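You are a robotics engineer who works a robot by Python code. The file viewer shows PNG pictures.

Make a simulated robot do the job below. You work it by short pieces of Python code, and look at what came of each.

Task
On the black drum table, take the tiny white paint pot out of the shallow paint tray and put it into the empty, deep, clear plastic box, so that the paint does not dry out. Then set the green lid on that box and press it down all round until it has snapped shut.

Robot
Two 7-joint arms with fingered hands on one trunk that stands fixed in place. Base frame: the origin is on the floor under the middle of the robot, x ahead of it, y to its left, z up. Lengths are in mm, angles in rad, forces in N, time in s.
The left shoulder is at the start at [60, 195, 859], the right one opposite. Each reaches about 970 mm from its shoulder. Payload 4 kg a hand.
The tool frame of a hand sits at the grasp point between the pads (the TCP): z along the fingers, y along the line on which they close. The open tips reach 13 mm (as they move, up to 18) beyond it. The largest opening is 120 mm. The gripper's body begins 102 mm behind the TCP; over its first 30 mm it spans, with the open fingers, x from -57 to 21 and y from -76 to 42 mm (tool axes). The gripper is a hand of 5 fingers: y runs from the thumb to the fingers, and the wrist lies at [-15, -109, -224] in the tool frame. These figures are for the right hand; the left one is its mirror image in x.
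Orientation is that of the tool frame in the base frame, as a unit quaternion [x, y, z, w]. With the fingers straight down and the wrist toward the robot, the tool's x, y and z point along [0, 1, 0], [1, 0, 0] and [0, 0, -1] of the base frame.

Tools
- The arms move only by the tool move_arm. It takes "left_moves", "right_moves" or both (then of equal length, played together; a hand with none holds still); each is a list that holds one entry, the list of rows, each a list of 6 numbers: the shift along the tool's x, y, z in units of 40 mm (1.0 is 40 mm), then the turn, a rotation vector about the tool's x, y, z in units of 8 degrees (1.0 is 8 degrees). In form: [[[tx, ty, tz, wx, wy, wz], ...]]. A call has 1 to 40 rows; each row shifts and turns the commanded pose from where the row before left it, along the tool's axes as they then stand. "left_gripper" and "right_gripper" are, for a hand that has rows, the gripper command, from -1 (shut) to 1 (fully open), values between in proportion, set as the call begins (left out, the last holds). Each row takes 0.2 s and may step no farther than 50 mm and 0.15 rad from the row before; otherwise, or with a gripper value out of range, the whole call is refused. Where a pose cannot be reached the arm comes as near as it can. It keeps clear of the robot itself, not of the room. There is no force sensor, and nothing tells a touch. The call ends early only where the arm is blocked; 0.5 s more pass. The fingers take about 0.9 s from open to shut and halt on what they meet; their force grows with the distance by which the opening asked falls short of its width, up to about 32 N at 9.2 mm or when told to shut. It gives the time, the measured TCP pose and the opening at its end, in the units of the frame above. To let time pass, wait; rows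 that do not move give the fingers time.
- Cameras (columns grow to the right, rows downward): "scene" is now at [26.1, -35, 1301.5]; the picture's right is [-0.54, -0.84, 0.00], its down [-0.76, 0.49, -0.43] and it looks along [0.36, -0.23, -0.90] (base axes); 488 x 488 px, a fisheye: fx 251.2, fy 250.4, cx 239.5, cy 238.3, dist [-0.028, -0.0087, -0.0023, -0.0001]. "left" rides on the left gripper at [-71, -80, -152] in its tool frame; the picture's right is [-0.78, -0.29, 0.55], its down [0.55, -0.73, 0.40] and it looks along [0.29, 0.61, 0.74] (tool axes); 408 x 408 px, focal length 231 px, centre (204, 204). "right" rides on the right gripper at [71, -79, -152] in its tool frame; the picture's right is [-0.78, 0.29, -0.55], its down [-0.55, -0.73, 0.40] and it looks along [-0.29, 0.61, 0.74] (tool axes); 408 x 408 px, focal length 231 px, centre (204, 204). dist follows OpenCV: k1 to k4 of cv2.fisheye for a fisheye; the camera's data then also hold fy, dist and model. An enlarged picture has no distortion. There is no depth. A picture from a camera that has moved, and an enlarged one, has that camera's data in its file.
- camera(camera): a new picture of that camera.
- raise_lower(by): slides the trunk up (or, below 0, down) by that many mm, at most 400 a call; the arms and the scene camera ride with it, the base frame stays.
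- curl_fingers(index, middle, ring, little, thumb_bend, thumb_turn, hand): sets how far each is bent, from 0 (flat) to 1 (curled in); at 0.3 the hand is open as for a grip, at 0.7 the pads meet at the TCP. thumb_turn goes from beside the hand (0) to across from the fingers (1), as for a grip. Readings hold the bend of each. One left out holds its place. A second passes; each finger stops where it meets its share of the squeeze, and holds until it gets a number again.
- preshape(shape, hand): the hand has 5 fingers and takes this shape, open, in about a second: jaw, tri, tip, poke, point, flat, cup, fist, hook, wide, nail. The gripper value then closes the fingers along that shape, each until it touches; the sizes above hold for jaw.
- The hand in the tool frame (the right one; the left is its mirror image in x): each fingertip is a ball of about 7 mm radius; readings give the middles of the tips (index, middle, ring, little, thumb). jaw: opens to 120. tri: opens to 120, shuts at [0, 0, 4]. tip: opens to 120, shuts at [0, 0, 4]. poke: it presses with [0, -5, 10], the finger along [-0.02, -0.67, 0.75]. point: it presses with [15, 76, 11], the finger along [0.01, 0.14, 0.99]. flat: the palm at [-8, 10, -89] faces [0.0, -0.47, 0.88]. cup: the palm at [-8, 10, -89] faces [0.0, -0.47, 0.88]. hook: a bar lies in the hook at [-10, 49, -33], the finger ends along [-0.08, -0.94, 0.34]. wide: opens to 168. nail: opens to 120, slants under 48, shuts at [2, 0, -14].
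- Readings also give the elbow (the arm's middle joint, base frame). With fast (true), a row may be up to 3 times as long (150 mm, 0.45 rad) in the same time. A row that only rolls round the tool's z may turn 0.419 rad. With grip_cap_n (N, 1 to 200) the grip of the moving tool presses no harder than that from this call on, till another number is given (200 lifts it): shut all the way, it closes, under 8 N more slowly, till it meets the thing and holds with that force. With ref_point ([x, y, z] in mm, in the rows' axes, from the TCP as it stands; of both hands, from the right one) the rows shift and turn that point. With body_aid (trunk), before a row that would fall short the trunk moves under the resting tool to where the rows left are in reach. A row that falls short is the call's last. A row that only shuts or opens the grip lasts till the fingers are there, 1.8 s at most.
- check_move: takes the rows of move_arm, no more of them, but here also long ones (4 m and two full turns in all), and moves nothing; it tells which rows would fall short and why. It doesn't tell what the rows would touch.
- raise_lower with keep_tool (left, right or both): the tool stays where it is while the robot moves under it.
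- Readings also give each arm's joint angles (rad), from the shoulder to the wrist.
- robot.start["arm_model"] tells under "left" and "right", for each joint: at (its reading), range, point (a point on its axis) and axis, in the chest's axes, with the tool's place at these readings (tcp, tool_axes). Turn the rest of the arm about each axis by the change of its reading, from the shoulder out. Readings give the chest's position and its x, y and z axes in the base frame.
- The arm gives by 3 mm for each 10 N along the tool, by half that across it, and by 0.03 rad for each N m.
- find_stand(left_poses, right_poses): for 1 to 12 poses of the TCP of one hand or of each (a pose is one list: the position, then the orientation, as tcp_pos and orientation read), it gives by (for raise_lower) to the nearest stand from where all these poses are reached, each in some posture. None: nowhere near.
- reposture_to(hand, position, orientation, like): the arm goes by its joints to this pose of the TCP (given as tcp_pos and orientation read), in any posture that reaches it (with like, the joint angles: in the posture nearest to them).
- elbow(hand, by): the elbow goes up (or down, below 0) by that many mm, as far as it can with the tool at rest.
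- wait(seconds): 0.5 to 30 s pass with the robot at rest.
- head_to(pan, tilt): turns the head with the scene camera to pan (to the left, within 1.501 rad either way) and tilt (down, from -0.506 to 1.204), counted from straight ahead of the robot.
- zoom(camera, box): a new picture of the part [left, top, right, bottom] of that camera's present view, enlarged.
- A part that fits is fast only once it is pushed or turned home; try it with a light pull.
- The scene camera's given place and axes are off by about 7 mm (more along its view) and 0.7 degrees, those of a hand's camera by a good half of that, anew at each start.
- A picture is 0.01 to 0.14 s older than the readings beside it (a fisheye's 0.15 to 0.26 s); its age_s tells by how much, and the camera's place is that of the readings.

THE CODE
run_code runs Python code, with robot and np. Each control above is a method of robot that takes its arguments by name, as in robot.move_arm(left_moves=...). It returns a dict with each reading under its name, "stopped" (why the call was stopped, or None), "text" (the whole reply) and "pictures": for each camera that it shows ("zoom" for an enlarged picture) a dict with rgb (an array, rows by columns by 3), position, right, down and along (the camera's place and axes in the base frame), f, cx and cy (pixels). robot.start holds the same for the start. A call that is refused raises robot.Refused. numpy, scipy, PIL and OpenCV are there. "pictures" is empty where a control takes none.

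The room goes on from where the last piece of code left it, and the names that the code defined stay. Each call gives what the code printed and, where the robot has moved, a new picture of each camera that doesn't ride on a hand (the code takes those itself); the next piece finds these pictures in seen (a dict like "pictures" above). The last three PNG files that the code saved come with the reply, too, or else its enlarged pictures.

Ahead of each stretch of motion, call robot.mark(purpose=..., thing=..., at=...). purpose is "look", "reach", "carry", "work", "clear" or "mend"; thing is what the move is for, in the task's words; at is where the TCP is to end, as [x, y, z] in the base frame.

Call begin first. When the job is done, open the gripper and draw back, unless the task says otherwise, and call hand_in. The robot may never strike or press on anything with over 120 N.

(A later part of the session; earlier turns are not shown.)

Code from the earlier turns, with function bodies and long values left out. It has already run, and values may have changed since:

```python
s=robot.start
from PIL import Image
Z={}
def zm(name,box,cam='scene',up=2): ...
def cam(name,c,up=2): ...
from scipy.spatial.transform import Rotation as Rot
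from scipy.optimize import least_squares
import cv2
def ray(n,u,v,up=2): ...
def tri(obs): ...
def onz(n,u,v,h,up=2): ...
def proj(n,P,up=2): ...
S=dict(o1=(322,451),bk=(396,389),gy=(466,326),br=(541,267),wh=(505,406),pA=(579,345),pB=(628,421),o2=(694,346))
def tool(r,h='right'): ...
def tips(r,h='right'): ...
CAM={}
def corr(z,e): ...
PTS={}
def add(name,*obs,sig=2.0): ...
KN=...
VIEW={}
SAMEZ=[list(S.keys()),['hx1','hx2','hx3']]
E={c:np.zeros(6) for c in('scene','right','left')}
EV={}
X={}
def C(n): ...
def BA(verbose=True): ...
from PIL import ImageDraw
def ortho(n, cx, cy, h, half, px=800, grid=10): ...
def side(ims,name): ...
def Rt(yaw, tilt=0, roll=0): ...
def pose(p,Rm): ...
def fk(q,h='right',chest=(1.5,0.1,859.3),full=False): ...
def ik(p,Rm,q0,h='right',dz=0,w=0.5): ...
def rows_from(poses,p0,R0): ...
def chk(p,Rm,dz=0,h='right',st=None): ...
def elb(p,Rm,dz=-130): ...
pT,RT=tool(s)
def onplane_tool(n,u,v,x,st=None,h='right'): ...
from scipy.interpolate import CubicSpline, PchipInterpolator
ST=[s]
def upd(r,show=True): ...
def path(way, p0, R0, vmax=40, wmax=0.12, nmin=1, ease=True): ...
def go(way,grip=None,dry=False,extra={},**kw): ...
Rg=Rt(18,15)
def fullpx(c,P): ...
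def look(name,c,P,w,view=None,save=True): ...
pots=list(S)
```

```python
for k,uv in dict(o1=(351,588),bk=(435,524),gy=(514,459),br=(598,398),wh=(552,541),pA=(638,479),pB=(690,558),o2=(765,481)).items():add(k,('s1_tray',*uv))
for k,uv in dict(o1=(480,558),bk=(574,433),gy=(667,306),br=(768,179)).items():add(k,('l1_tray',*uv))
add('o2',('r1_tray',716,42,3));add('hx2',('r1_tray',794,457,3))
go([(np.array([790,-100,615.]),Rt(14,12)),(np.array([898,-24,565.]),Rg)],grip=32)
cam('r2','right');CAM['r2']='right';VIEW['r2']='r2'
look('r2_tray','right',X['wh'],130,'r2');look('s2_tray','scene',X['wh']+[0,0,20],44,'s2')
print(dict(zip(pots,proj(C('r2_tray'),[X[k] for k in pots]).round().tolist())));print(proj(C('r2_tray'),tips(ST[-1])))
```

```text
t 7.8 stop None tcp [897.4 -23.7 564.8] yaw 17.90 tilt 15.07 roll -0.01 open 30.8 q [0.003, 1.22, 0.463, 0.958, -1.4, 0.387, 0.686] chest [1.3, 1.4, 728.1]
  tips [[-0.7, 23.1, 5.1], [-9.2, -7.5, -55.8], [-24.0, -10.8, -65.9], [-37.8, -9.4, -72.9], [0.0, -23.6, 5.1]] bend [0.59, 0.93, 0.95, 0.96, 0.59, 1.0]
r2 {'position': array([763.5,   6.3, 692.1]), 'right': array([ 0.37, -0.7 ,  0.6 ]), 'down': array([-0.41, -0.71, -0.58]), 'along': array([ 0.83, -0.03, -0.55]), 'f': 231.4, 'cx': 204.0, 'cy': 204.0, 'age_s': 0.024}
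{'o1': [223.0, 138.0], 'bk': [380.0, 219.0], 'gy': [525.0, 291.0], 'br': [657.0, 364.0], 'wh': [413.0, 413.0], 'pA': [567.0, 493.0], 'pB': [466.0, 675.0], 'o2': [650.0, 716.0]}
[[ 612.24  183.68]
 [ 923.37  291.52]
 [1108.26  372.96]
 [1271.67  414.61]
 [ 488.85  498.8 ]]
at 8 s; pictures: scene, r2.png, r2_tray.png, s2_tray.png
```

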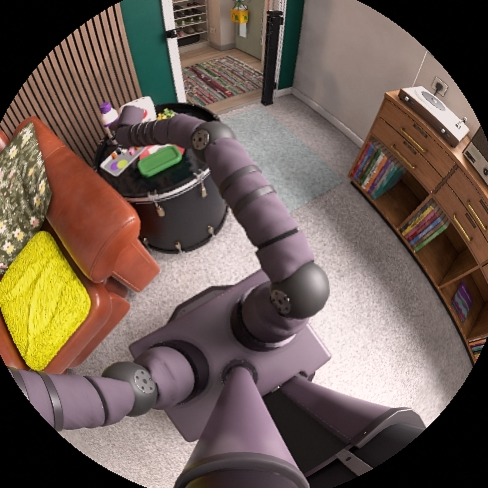

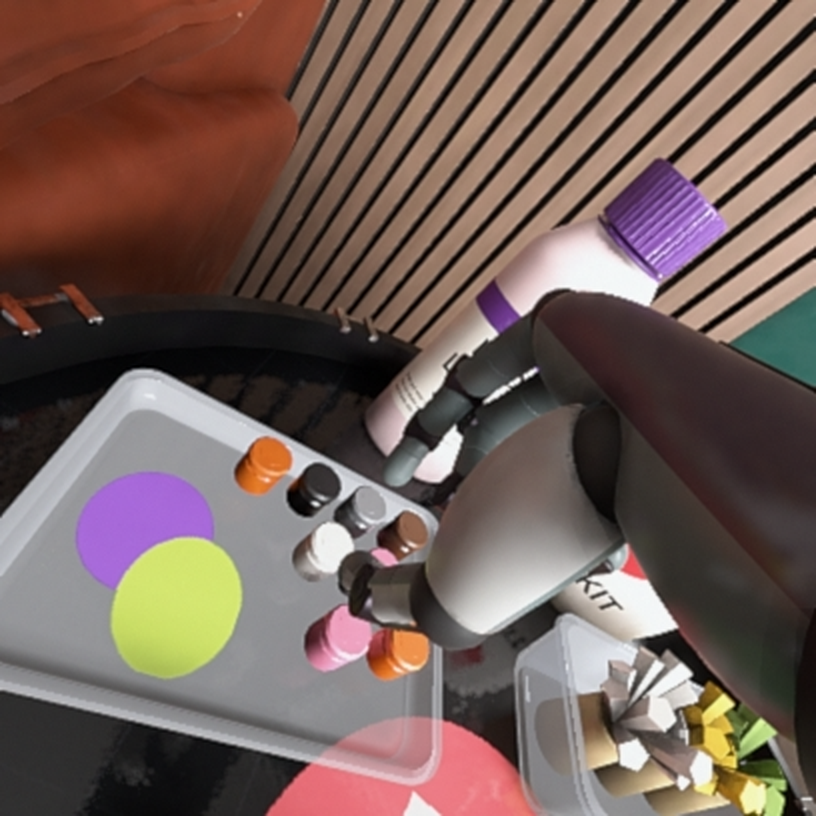

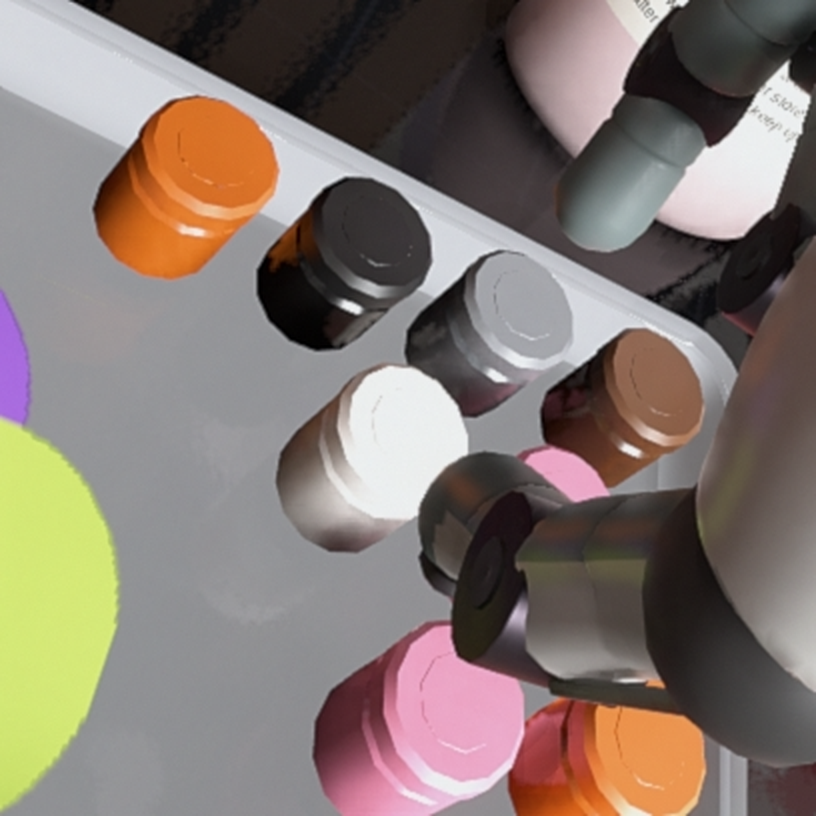

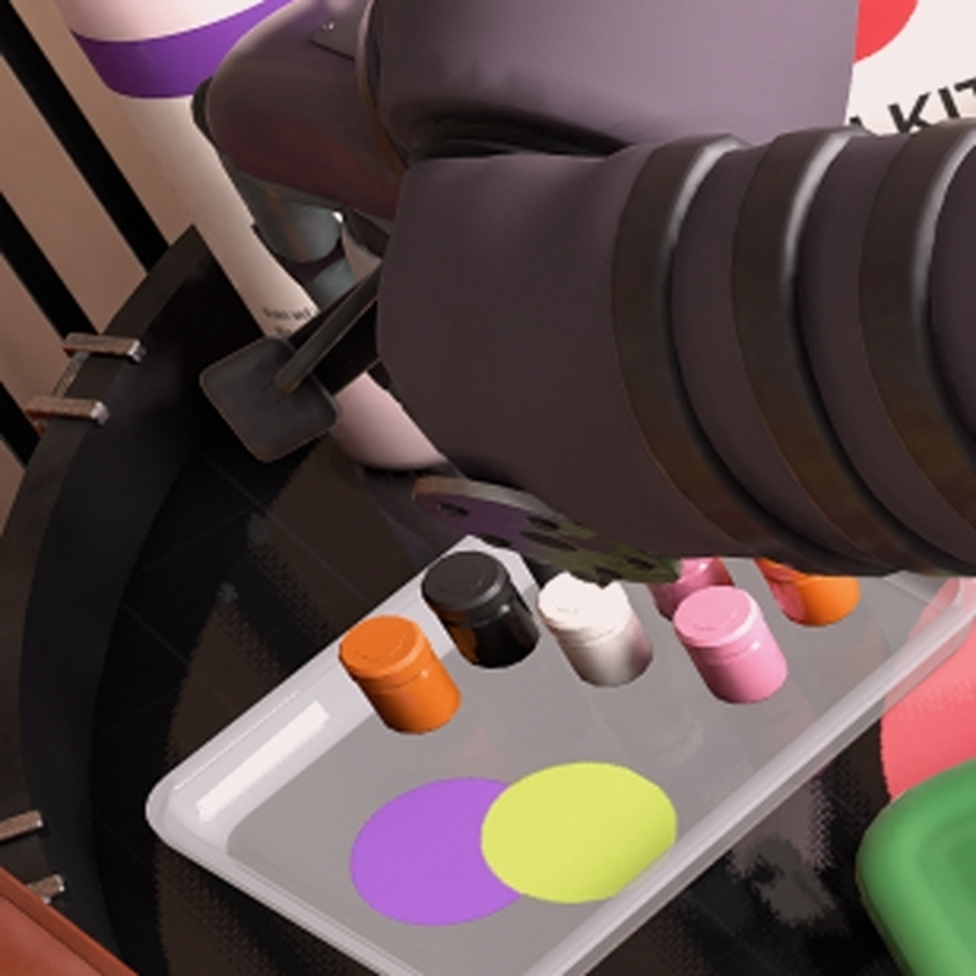

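```python
for k,uv in dict(o1=(211,151),bk=(375,231),gy=(521,302),br=(658,375),wh=(405,423),pB=(458,700),o2=(647,733)).items():add(k,('r2_tray',*uv))
look('r2_idx','right',tips(ST[-1])[0]*.5+X['bk']*.5,68,'r2')
look('r2_th','right',tips(ST[-1])[4]*.5+X['wh']*.5,68,'r2')
look('l2','left',X['wh'],90,'l2');print(proj(C('l2'),tips(ST[-1])))
```

```text
[[ 755.16   67.49]
 [1074.03 -255.56]
 [1181.93 -384.14]
 [1251.93 -497.19]
 [ 982.88  120.79]]
at 8 s; pictures: r2_idx.png, r2_th.png, l2.png
```

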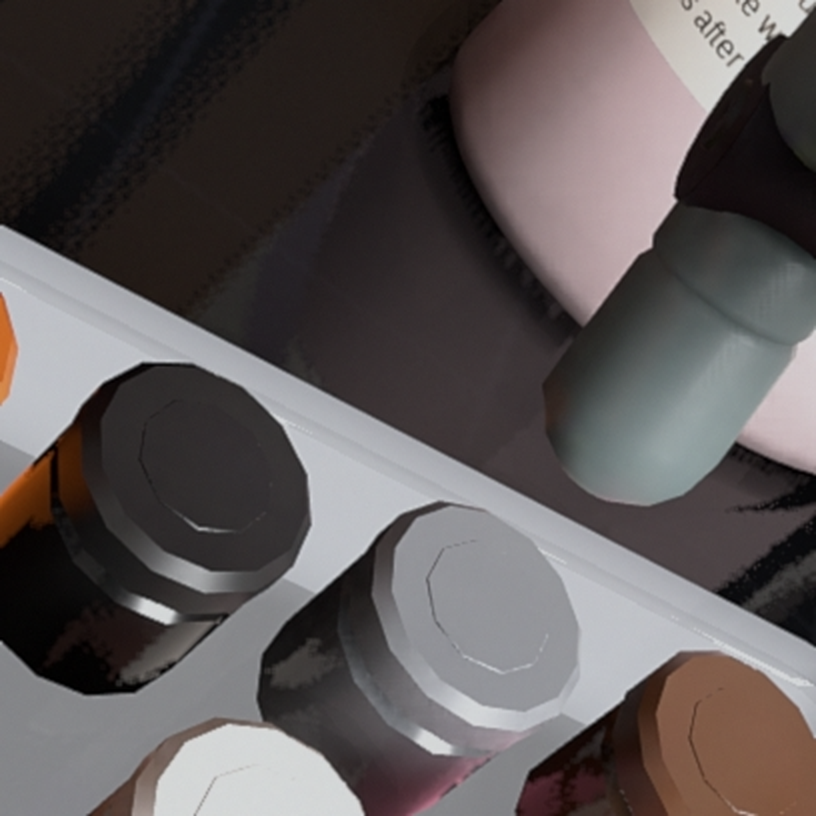

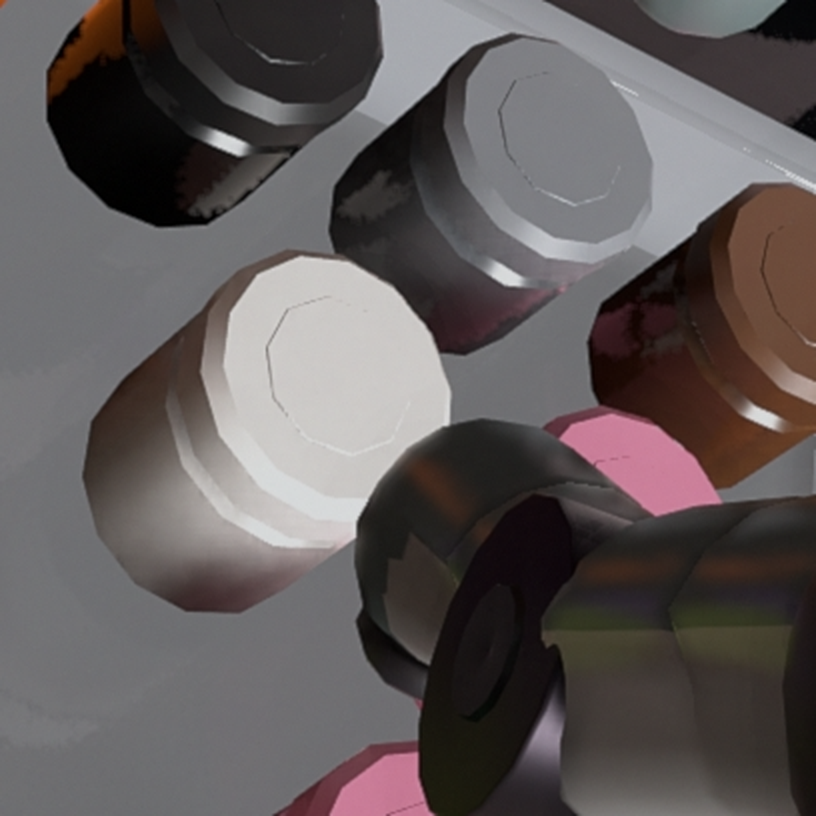

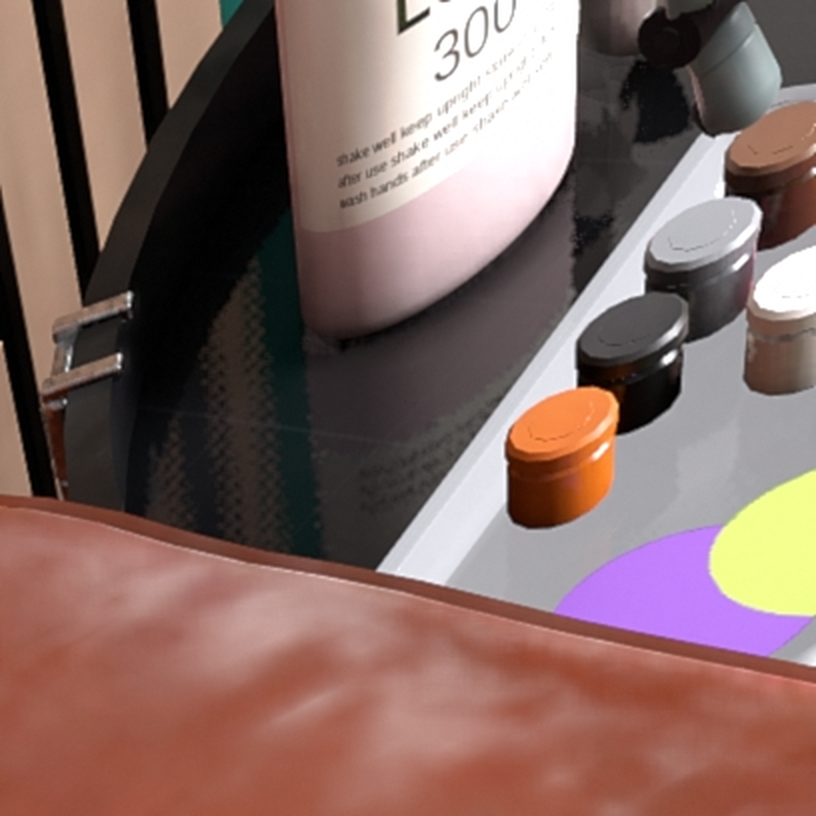

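```python
VREF={'r2':'r2_idx','r1':'r1_tray'}
def Tv(view,P):
    # point given by the right hand's reading -> fitted world
    if view is None:return P
    n=VREF[view];a=corr(Z[n],E['right']);b=C(n)
    Aa=np.stack([a['right'],a['down'],a['along']],1);Ab=np.stack([b['right'],b['down'],b['along']],1)
    return b['position']+(np.asarray(P)-a['position'])@Aa@Ab.T
KN=[k+(None,) if len(k)==5 else k for k in KN]
t2=tips(ST[-1])
KN+=[(t2[0],'r2_idx',638,414,6,'r2'),(t2[4],'r2_th',478,540,8,'r2'),(t2[0],'l2',739,96,3,'r2')]
add('bk',('r2_idx',207,464,2),('l2',633,327));add('gy',('r2_idx',489,605,2),('l2',704,230));add('wh',('r2_th',340,375,2));add('o1',('l2',563,419));add('br',('l2',781,134))
VIEW['l2']='l1'
def BA(verbose=True,show=None):
    names=list(PTS);cams=['scene','right','left'];views=sorted(set(VIEW.values()))
    x0=[E[c] for c in cams]+[EV.get(v,np.zeros(6)) for v in views]+[X[k] if k in X else tri([(C(o[0]),o[1],o[2]) for o in PTS[k]])[0] for k in names]
    x0=np.concatenate(x0);nc=6*(3+len(views))
    def unpack(x):
        for i,c in enumerate(cams):E[c]=x[6*i:6*i+6].copy()
        for i,v in enumerate(views):EV[v]=x[18+6*i:24+6*i].copy()
        for i,k in enumerate(names):X[k]=x[nc+3*i:nc+3*i+3].copy()
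    def res(x,det=False):
        unpack(x);cc={};r=[];d=[]
        def g(n):
            if n not in cc:cc[n]=C(n)
            return cc[n]
        for k in names:
            for n,u,v,sg in PTS[k]:
                e=proj(g(n),X[k])[0]-(u,v);r+=list(e/sg);d.append((k,n,e,sg))
        for P,n,u,v,sg,vw in KN:
            e=proj(g(n),Tv(vw,P))[0]-(u,v);r+=list(e/sg);d.append(('kn',n,e,sg))
        for grp in SAMEZ:
            zz=np.array([X[k][2] for k in grp]);r+=list((zz-zz.mean())/0.3)
        r+=list(E['scene']/[5,5,12,.009,.009,.009])
        for c in('right','left'):r+=list(E[c]/[3,3,4,.005,.005,.005])
        for v in views:r+=list(EV[v]/[.7,.7,.7,.0025,.0025,.0025])
        return d if det else np.array(r)
    sol=least_squares(res,x0,x_scale='jac',loss='soft_l1',f_scale=2,max_nfev=15)
    d=res(sol.x,True)
    cov=np.linalg.inv(sol.jac.T@sol.jac);sd=np.sqrt(np.diag(cov))
    if verbose:
        for c in cams:print(c,E[c][:3],np.degrees(E[c][3:]))
        for v in views:print(v,EV[v][:3],np.degrees(EV[v][3:]))
        for k,n,e,sg in d:
            if np.abs(e).max()>1.5*sg:print('  out',k,n,e)
        for i,k in enumerate(names):
            if not k.startswith(('fl','far','cl')):print(k,X[k],sd[nc+3*i:nc+3*i+3])
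for n in Z:
    if n not in VIEW: VIEW[n]={'scene':'s0','right':'r0','left':'l0'}[CAM[n]]
VREF['r0']='r_fing';VREF['l0']='l_fl'
KN=[(k[:5]+('r0',)) if k[1] in('s_rh','r_fing','r_th') else k for k in KN]
BA()
print('tips read',t2[[0,4]],'fit',Tv('r2',t2[[0,4]]))
```

```text
scene [ -0.66  -7.84 -16.97] [ 0.23 -0.08 -0.14]
right [ 3.61 -1.01 -1.26] [-0.07 -0.11 -0.15]
left [-0.94  2.98  1.31] [-0.05 -0.02  0.31]
l0 [0.01 0.27 0.14] [-0.08  0.    0.1 ]
l1 [-0.06 -0.12 -0.1 ] [ 0.07 -0.01 -0.02]
r0 [-0.22  0.06 -0.55] [-0.01  0.03  0.04]
r1 [-0.08 -0.08 -0.1 ] [ 0.06 -0.03 -0.04]
r2 [-0.01 -0.2   0.53] [ 0.01 -0.04 -0.01]
s0 [ 0.01 -0.17 -0.07] [ 0.02 -0.02  0.01]
s1 [-0.02  0.04  0.02] [-0.01  0.01 -0.02]
s2 [-0.  0. -0.] [0. 0. 0.]
  out o1 r2_tray [ 4.22 -1.14]
  out o1 l2 [-1.06  4.56]
  out gy r2_idx [-3.21 -1.31]
  out gy l2 [-0.58  3.12]
  out br l2 [-0.93  3.91]
  out wh r2_tray [4.02 4.51]
  out kn s_lh [-6.43  0.58]
  out kn r_fing [-6.   12.21]
  out kn r_fing [-7.46 15.02]
  out kn r2_idx [  7.08 -20.03]
o1 [913.52  27.5  523.49] [1.16 0.69 1.13]
bk [925.06   1.68 523.34] [1.17 0.71 1.14]
gy [936.48 -23.96 523.36] [1.21 0.74 1.15]
br [946.72 -50.04 523.27] [1.24 0.78 1.16]
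wh [902.44 -21.66 523.41] [1.15 0.7  1.16]
pA [911.93 -48.07 523.39] [1.26 0.76 1.17]
pB [877.25 -49.15 523.43] [1.12 0.71 1.15]
o2 [894.14 -75.63 523.14] [1.16 0.75 1.15]
hx1 [ 867.2  -189.47  497.84] [1.75 0.94 1.55]
hx2 [ 862.66 -116.36  497.82] [1.7  0.86 1.52]
hx3 [ 795.78 -222.43  497.84] [1.59 0.93 1.55]
tips read [[920.1  -17.1  565.88]
 [876.98 -30.3  553.74]] fit [[920.59 -16.85 565.64]
 [877.47 -30.07 553.51]]
at 8 s; pictures: none, as the robot has not moved
```

```python
tipP,e=tri([(C('r2_idx'),638,414),(C('l2'),739,96)]);print(tipP,e)
def circ(a,b,c):
    A=2*np.array([b-a,c-a]);bb=np.array([b@b-a@a,c@c-a@a]);o=np.linalg.solve(A,bb);return o,np.linalg.norm(o-a)
pc,pr=circ(X['wh'][:2],X['bk'][:2],X['gy'][:2]);d=pc-X['wh'][:2];print(pc,pr,np.degrees(np.arctan2(d[1],d[0])))
def draw(n,curves,name,up=2):
    im=Image.fromarray(Z[n]['rgb']);im=im.resize((im.width*up,im.height*up),Image.LANCZOS);d=ImageDraw.Draw(im)
    for P,col in curves:
        uv=proj(C(n),P,up);d.line([tuple(a) for a in uv],fill=col,width=1)
    if name:im.save(name+'.png')
    return im
th=np.linspace(0,2*np.pi,60)
def ring(c,r,dz=0):return np.array(c)+np.stack([r*np.cos(th),r*np.sin(th),dz+0*th],1)
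def ball(n,c,r=7):
    d=c-C(n)['position'];d/=np.linalg.norm(d);a=np.cross(d,[0,0,1]);a/=np.linalg.norm(a);b=np.cross(d,a)
    return c+r*(np.outer(np.cos(th),a)+np.outer(np.sin(th),b))
def potc():return [(ring(X[k],10.4,-1.5),'red') for k in pots]+[(ring(X[k],10,-23),'yellow') for k in pots]
tf=Tv('r2',t2)
side([draw(n,potc()+[(ball(n,tipP),'cyan'),(ball(n,tf[0]),'lime'),(ball(n,tf[4]),'lime')],None) for n in('r2_idx','r2_th')],'d1')
n='l2';draw(n,potc()+[(ball(n,tipP),'cyan'),(ball(n,tf[0]),'lime')],'d2')
```

```text
[921.56 -17.76 563.7 ] [0.53 0.53]
[919.93 -15.97] 18.384401736544795 18.02828576524416
at 8 s; pictures: d1.png, d2.png
```

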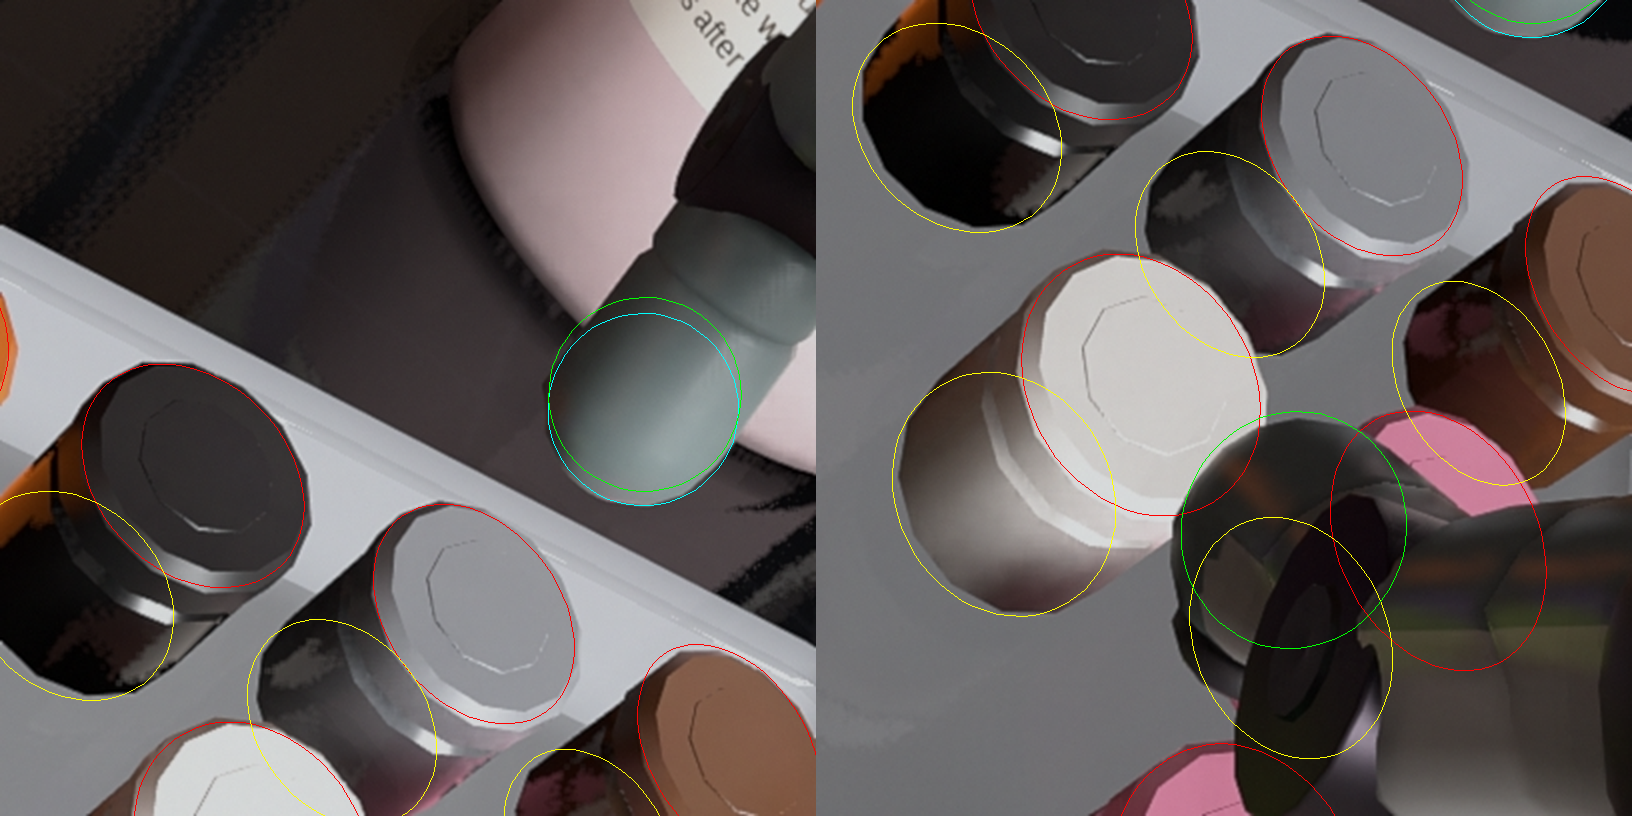

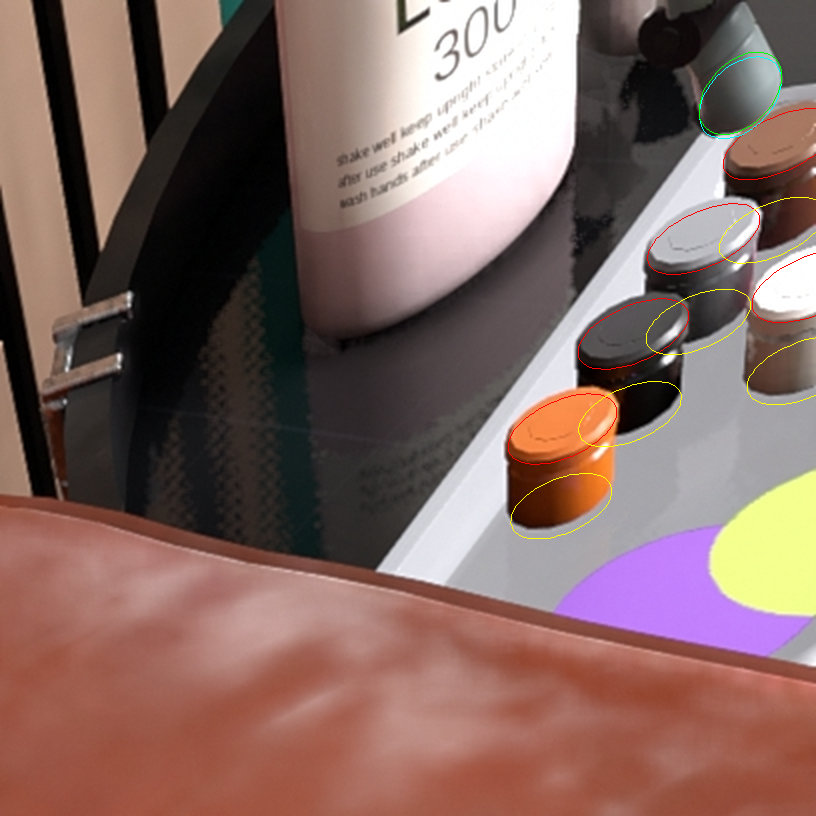

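```python
pT,RT=tool(ST[-1])
print('DIP',onplane_tool('l2',668,38,9,ST[-1]))
tipw=0.5*(tipP+tf[0])                      # best estimate of index centre, fitted world
off=tipw-t2[0];print('offset fit-read',off)
u=d/np.linalg.norm(d)
Rg=Rt(18,12.5)
idx_t=np.array([-0.7,20.4,5.0])
aim=np.r_[pc-0.4*u,523.4+11]
P1=aim-off-Rg@idx_t;print(P1)
go([(P1-[0,0,16],Rg)],dry=True)
go([(P1,Rg)],grip=26.5,vmax=10,nmin=4)
look('r3','right',0.5*(X['wh']+np.r_[pc,530]),90,'r3');look('l3','left',X['wh'],68,'l1');VREF['r3']='r3'
t3=tips(ST[-1]);print(t3[[0,4]]+off)
side([draw(n,potc()+[(ball(n,t3[0]+off),'cyan'),(ball(n,t3[4]+off),'lime')],None) for n in('r3','l3')],'d1')
```

```text
DIP [  9.    37.89 -11.54]
offset fit-read [ 0.97 -0.2  -1.21]
[898.38 -21.72 536.08]
2 rows every row is in reach
right fingertips at the last pose, as now bent (base frame): [[920.0, -15.0, 522.0], [883.0, -37.0, 575.0], [882.0, -53.0, 583.0], [885.0, -66.0, 590.0], [876.0, -30.0, 512.0]]
t 8.9 stop None tcp [897.8 -22.4 538.1] yaw 18.00 tilt 12.56 roll 0.10 open 26.5 q [-0.002, 1.304, 0.517, 0.85, -1.337, 0.454, 0.56] chest [1.4, 1.4, 728.1]
  tips [[-0.1, 20.0, 5.6], [-8.1, -6.3, -54.8], [-24.0, -10.8, -65.9], [-37.8, -9.4, -72.9], [-0.6, -21.9, 3.8]] bend [0.61, 0.93, 0.95, 0.96, 0.61, 1.0]
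[[918.53 -16.29 535.77]
 [879.42 -29.54 528.42]]
at 9 s; pictures: scene, r3.png, l3.png, d1.png
```

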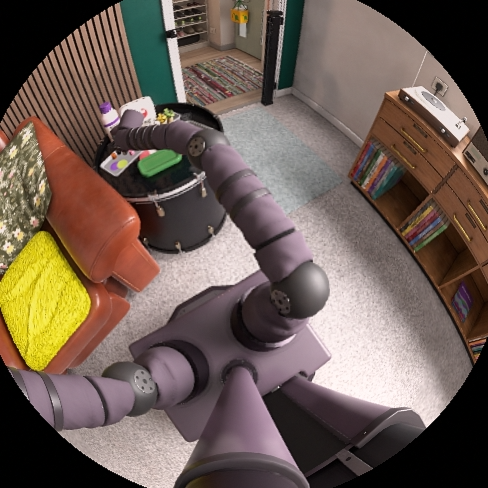

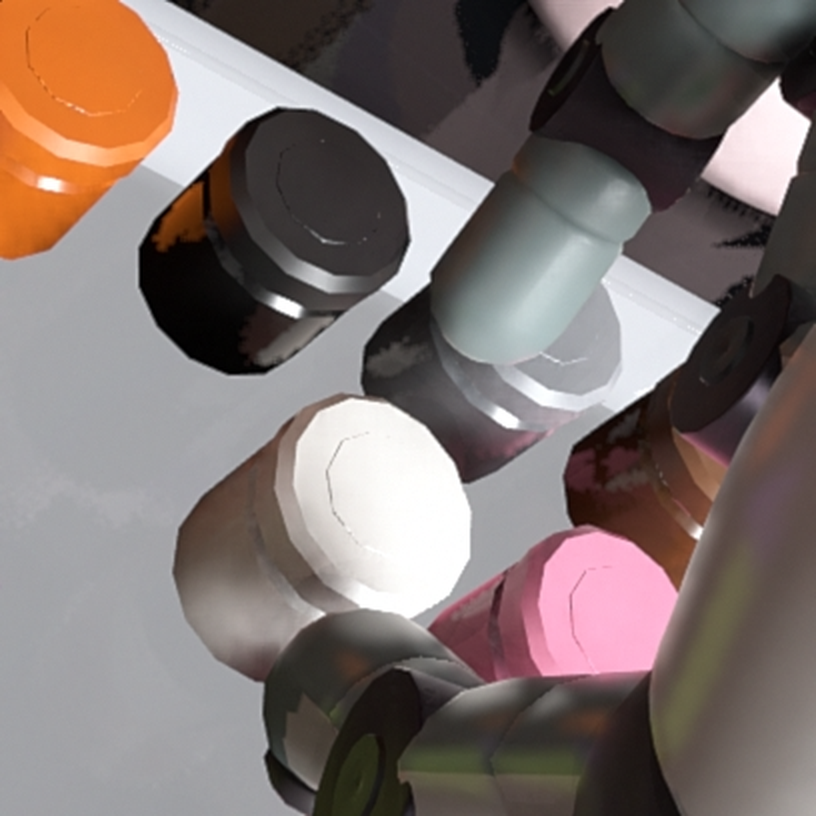

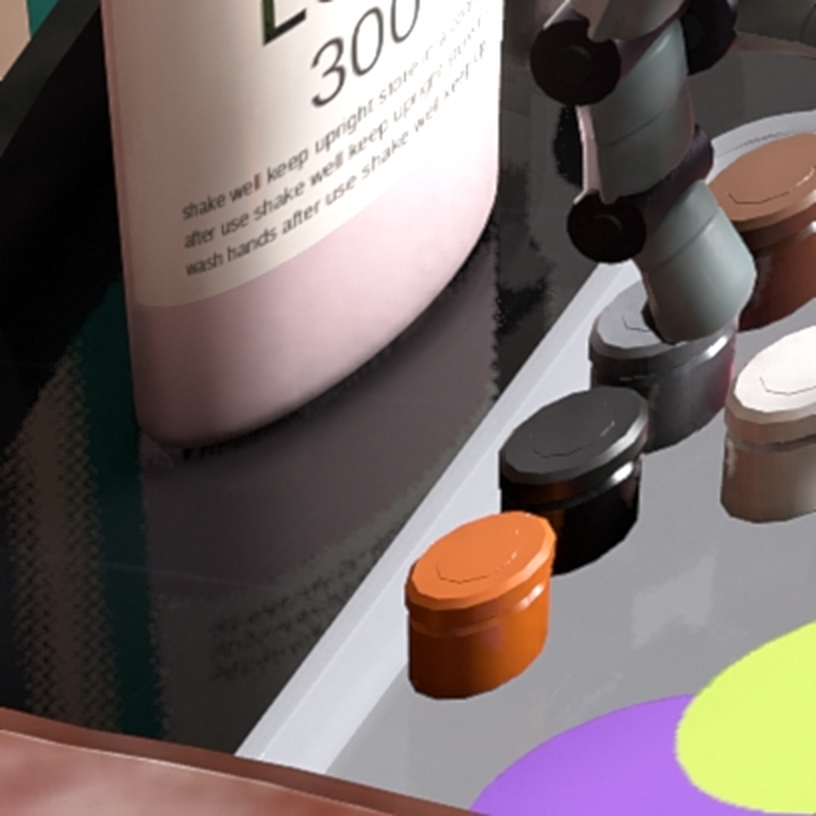

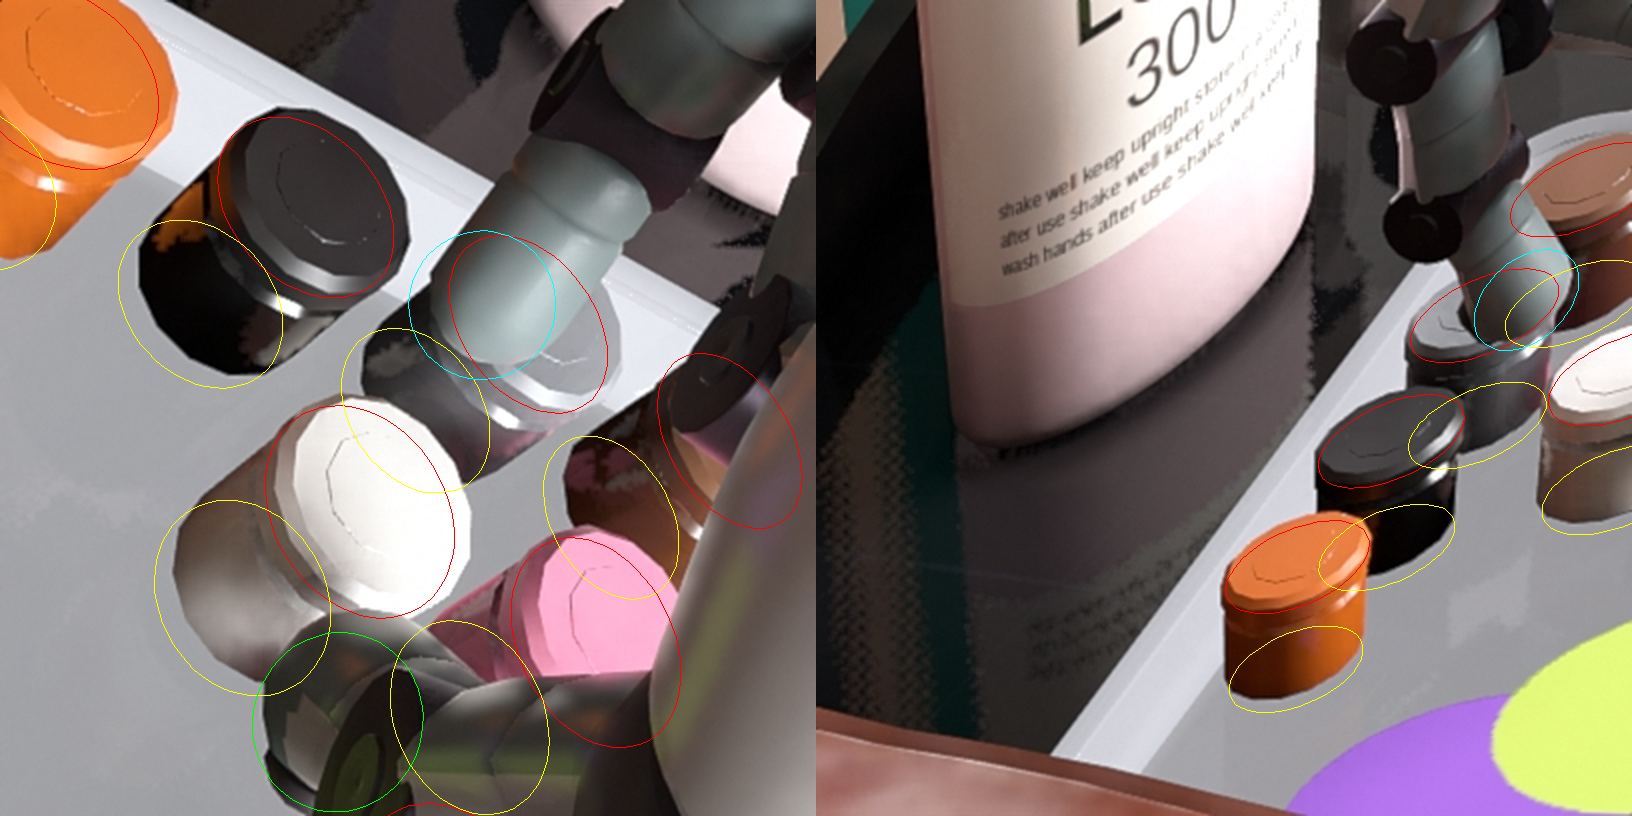

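```python
VIEW['l3']='l3'
add('o1',('r3',87,59,3),('l3',480,556));add('bk',('r3',329,191),('l3',574,431));add('wh',('r3',380,493,3));add('br',('l3',768,177))
BA(False)
for k in('wh','bk','gy'):print(k,X[k])
pc,pr=circ(X['wh'][:2],X['bk'][:2],X['gy'][:2]);d=pc-X['wh'][:2];u=d/np.linalg.norm(d);print(pc,pr)
tipP,e=tri([(C('r3'),503,291),(C('l3'),704,290)]);print(tipP,e,Tv('r3',t3[[0,4]]))
p_,d_=ray(C('r3'),352,698);tf=Tv('r3',t3);thP=p_+d_*((tf[4]-p_)@d_);print('thumb',thP)
def potc():return [(ring(X[k],10.6,-1.3),'red') for k in pots]+[(ring(X[k],10,-21.5),'yellow') for k in pots]
side([draw(n,potc()+[(ball(n,tipP),'cyan'),(ball(n,thP),'lime')],None) for n in('r3','l3')],'d1')
print('DIP',onplane_tool('l3',606,225,9,ST[-1]),'PIP',onplane_tool('l3',575,60,10,ST[-1]))
```

```text
wh [903.08 -21.75 523.47]
bk [925.77   1.54 523.43]
gy [937.22 -24.12 523.47]
[920.62 -16.14] 18.41543609856525
[920.56 -16.72 536.28] [0.27 0.27] [[916.86 -15.86 536.53]
 [877.75 -29.14 529.24]]
thumb [879.46 -28.61 530.38]
DIP [  9.    36.68 -11.33] PIP [ 10.    48.16 -38.29]
at 9 s; pictures: d1.png
```

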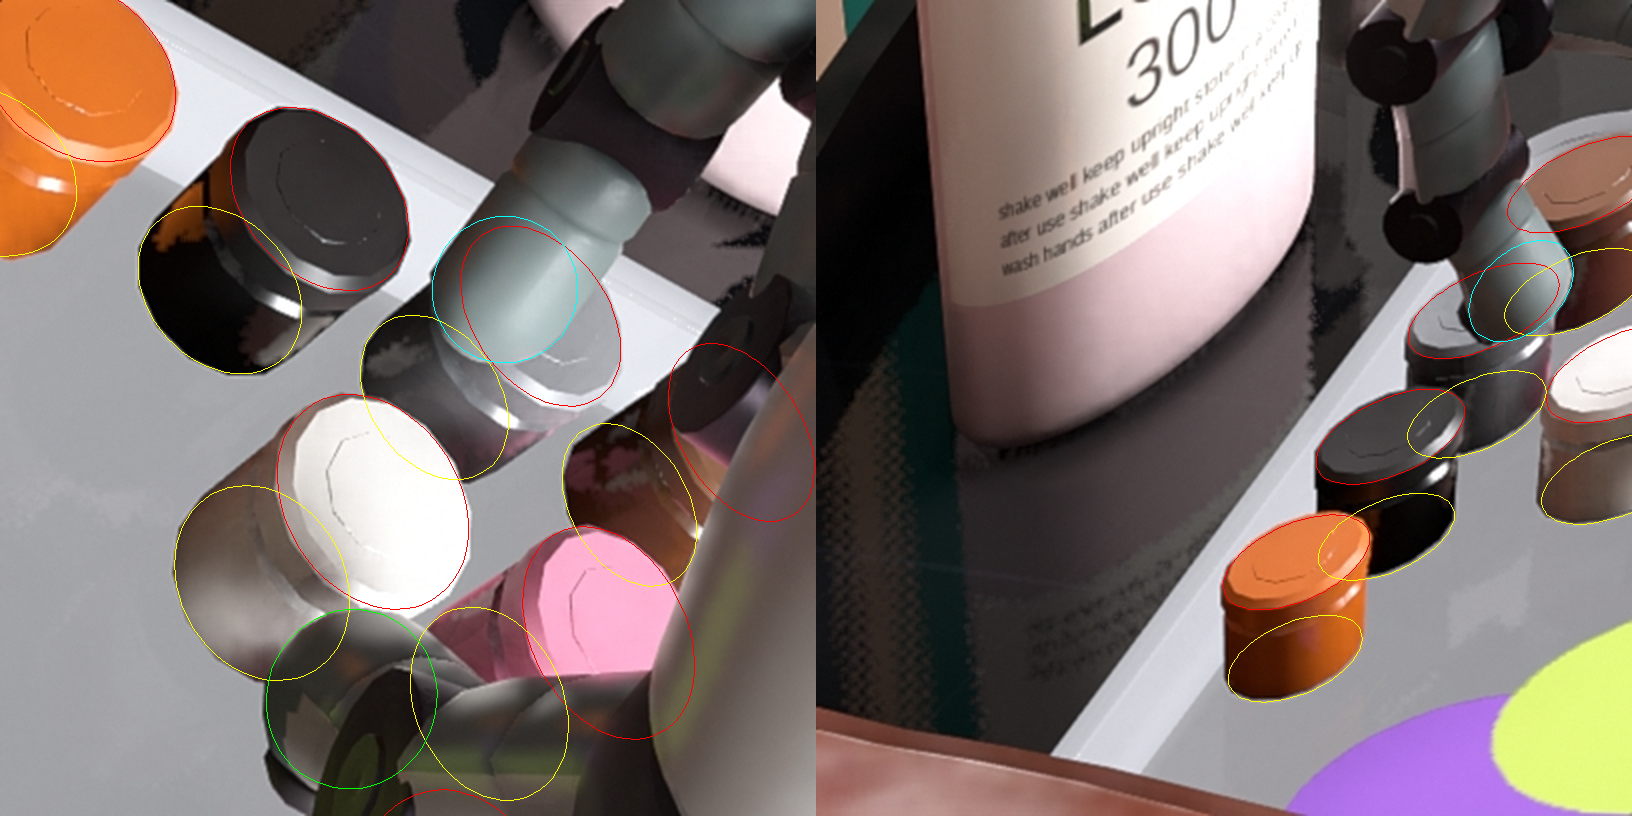

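```python
pT,RT=tool(ST[-1])
go([(pT+[-0.1,0.3,-17],RT)],vmax=5,nmin=4)
look('r4','right',0.5*(X['wh']+np.r_[pc,520]),90,'r4');look('l4','left',X['wh'],68,'l3');VREF['r4']='r4'
side([draw(n,potc(),None) for n in('r4','l4')],'d1')
```

```text
t 10.6 stop None tcp [898.2 -23.  520.4] yaw 17.99 tilt 12.47 roll 0.17 open 26.5 q [0.0, 1.323, 0.487, 0.853, -1.353, 0.421, 0.588] chest [1.3, 1.4, 728.2]
  tips [[-0.1, 20.0, 5.6], [-8.1, -6.3, -54.8], [-24.0, -10.8, -65.9], [-37.8, -9.4, -72.9], [0.8, -20.9, 3.1]] bend [0.61, 0.93, 0.95, 0.96, 0.61, 1.0]
at 11 s; pictures: scene, r4.png, l4.png, d1.png
```

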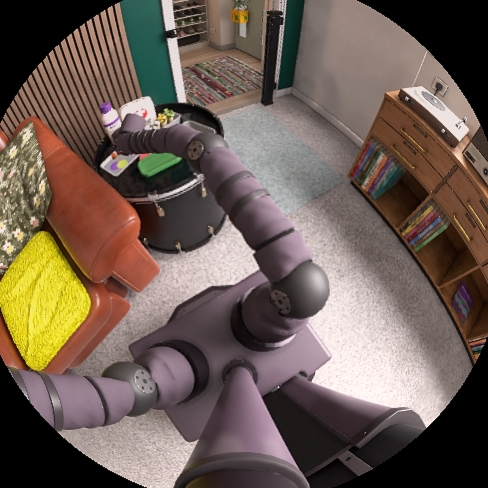

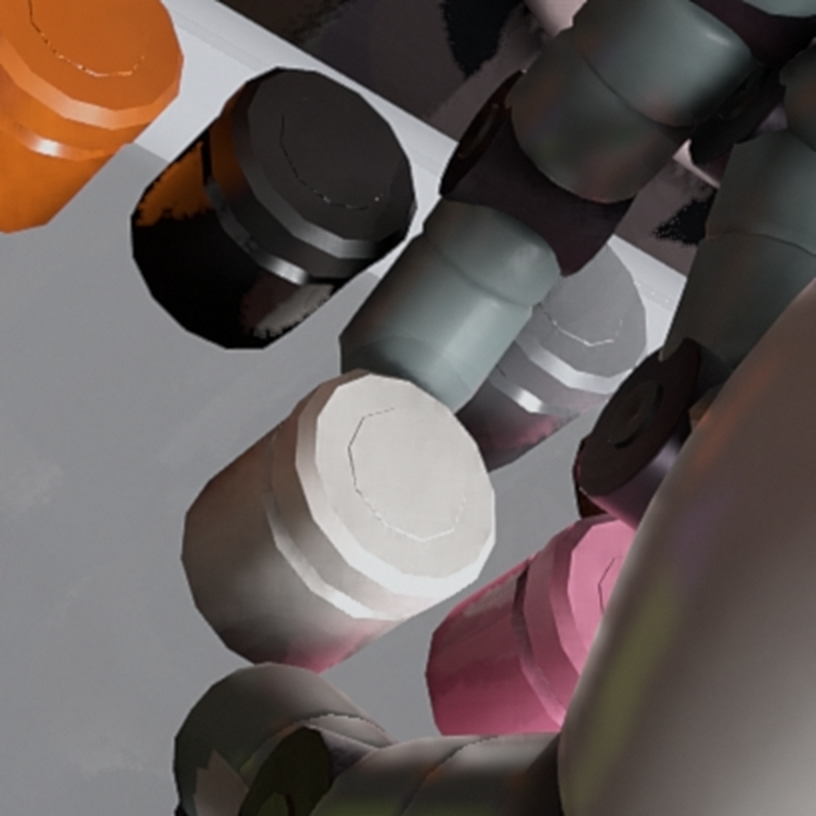

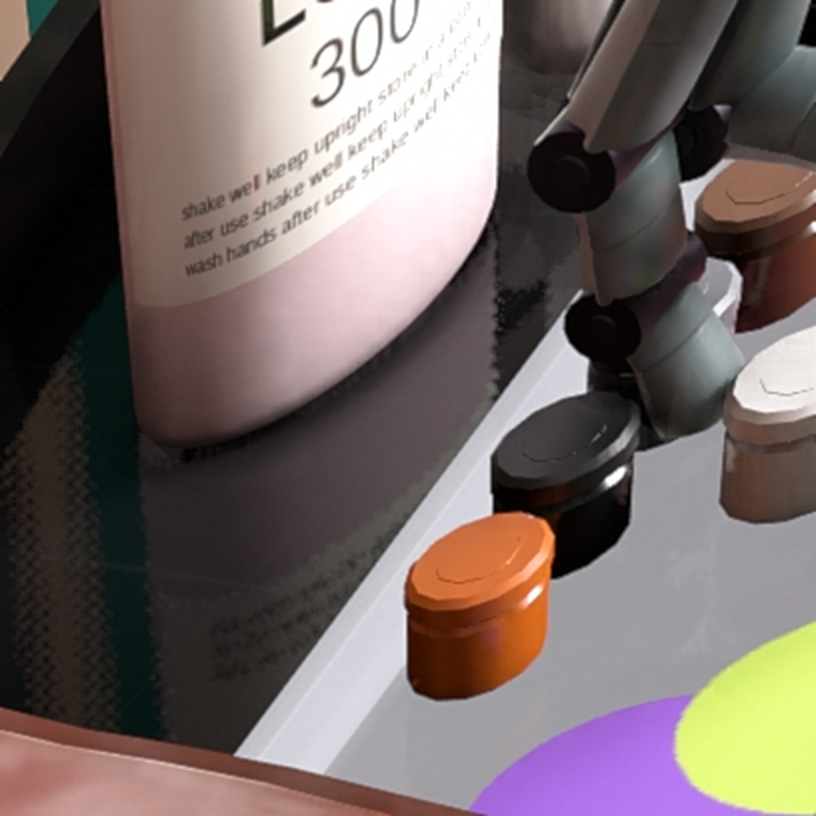

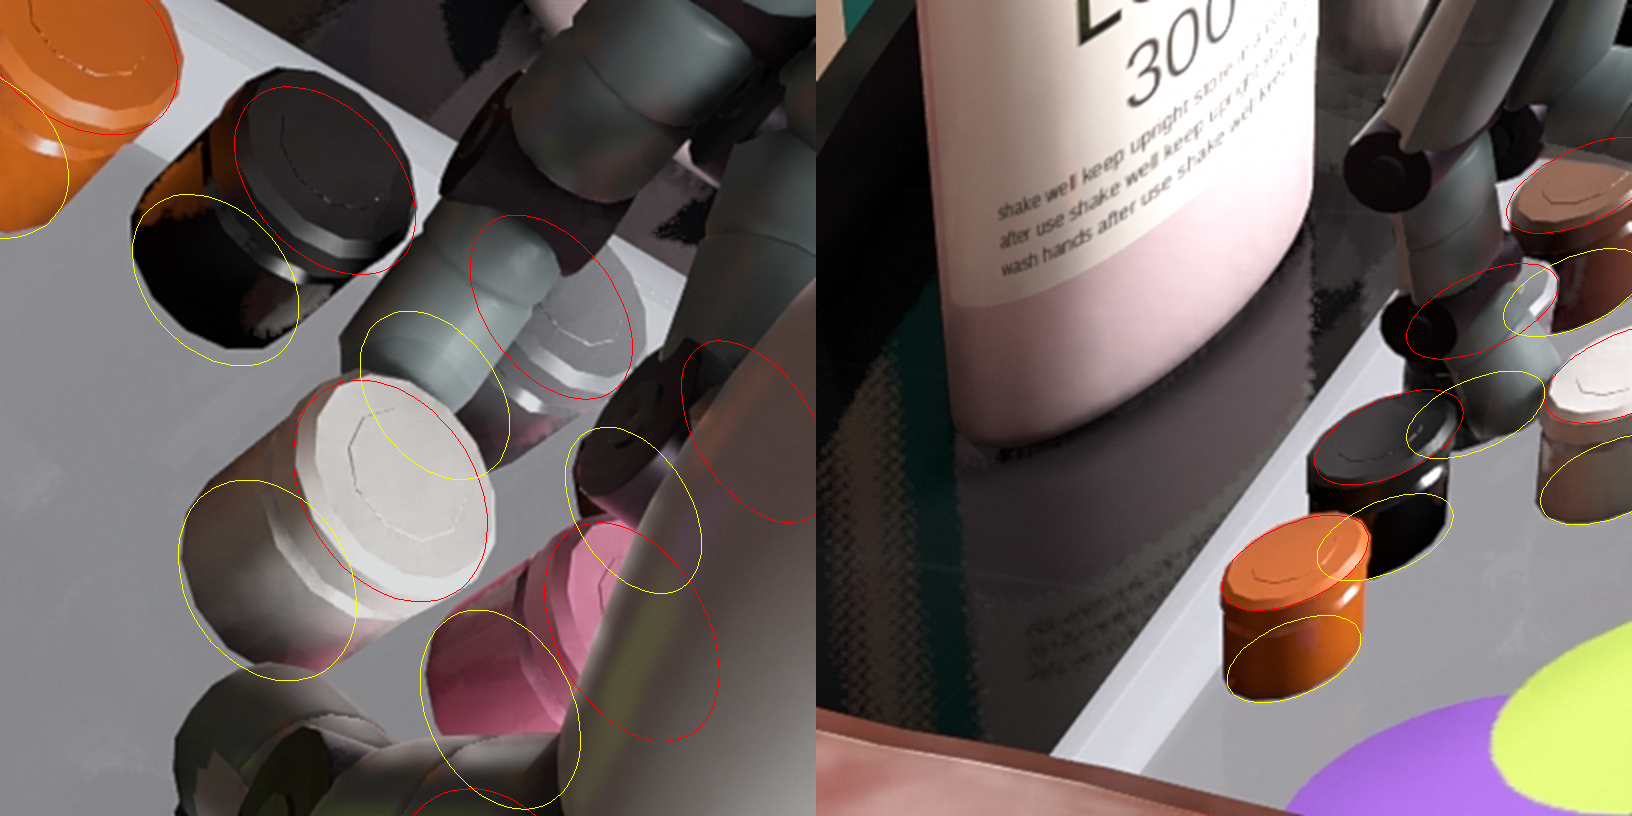

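```python
upd(robot.move_arm(right_moves=[[[0,0,0,0,0,0]]],right_gripper=-1,grip_cap_n=6))
look('r5','right',X['wh']+[0,0,-8],100,'r5');look('l5','left',X['wh'],68,'l3');VREF['r5']='r5'
side([draw(n,potc(),None) for n in('r5','l5')],'d1')
```

```text
t 11.8 stop None tcp [898.6 -23.3 520.1] yaw 18.00 tilt 12.56 roll 0.10 open 17.1 q [0.0, 1.325, 0.489, 0.85, -1.351, 0.421, 0.585] chest [1.4, 1.4, 728.1]
  tips [[-0.1, 15.7, 4.7], [-7.8, -7.3, -64.1], [-24.1, -9.2, -72.5], [-37.1, -9.3, -79.1], [-0.1, -17.3, 3.8]] bend [0.65, 0.97, 0.99, 0.99, 0.64, 1.0]
at 12 s; pictures: scene, r5.png, l5.png, d1.png
```

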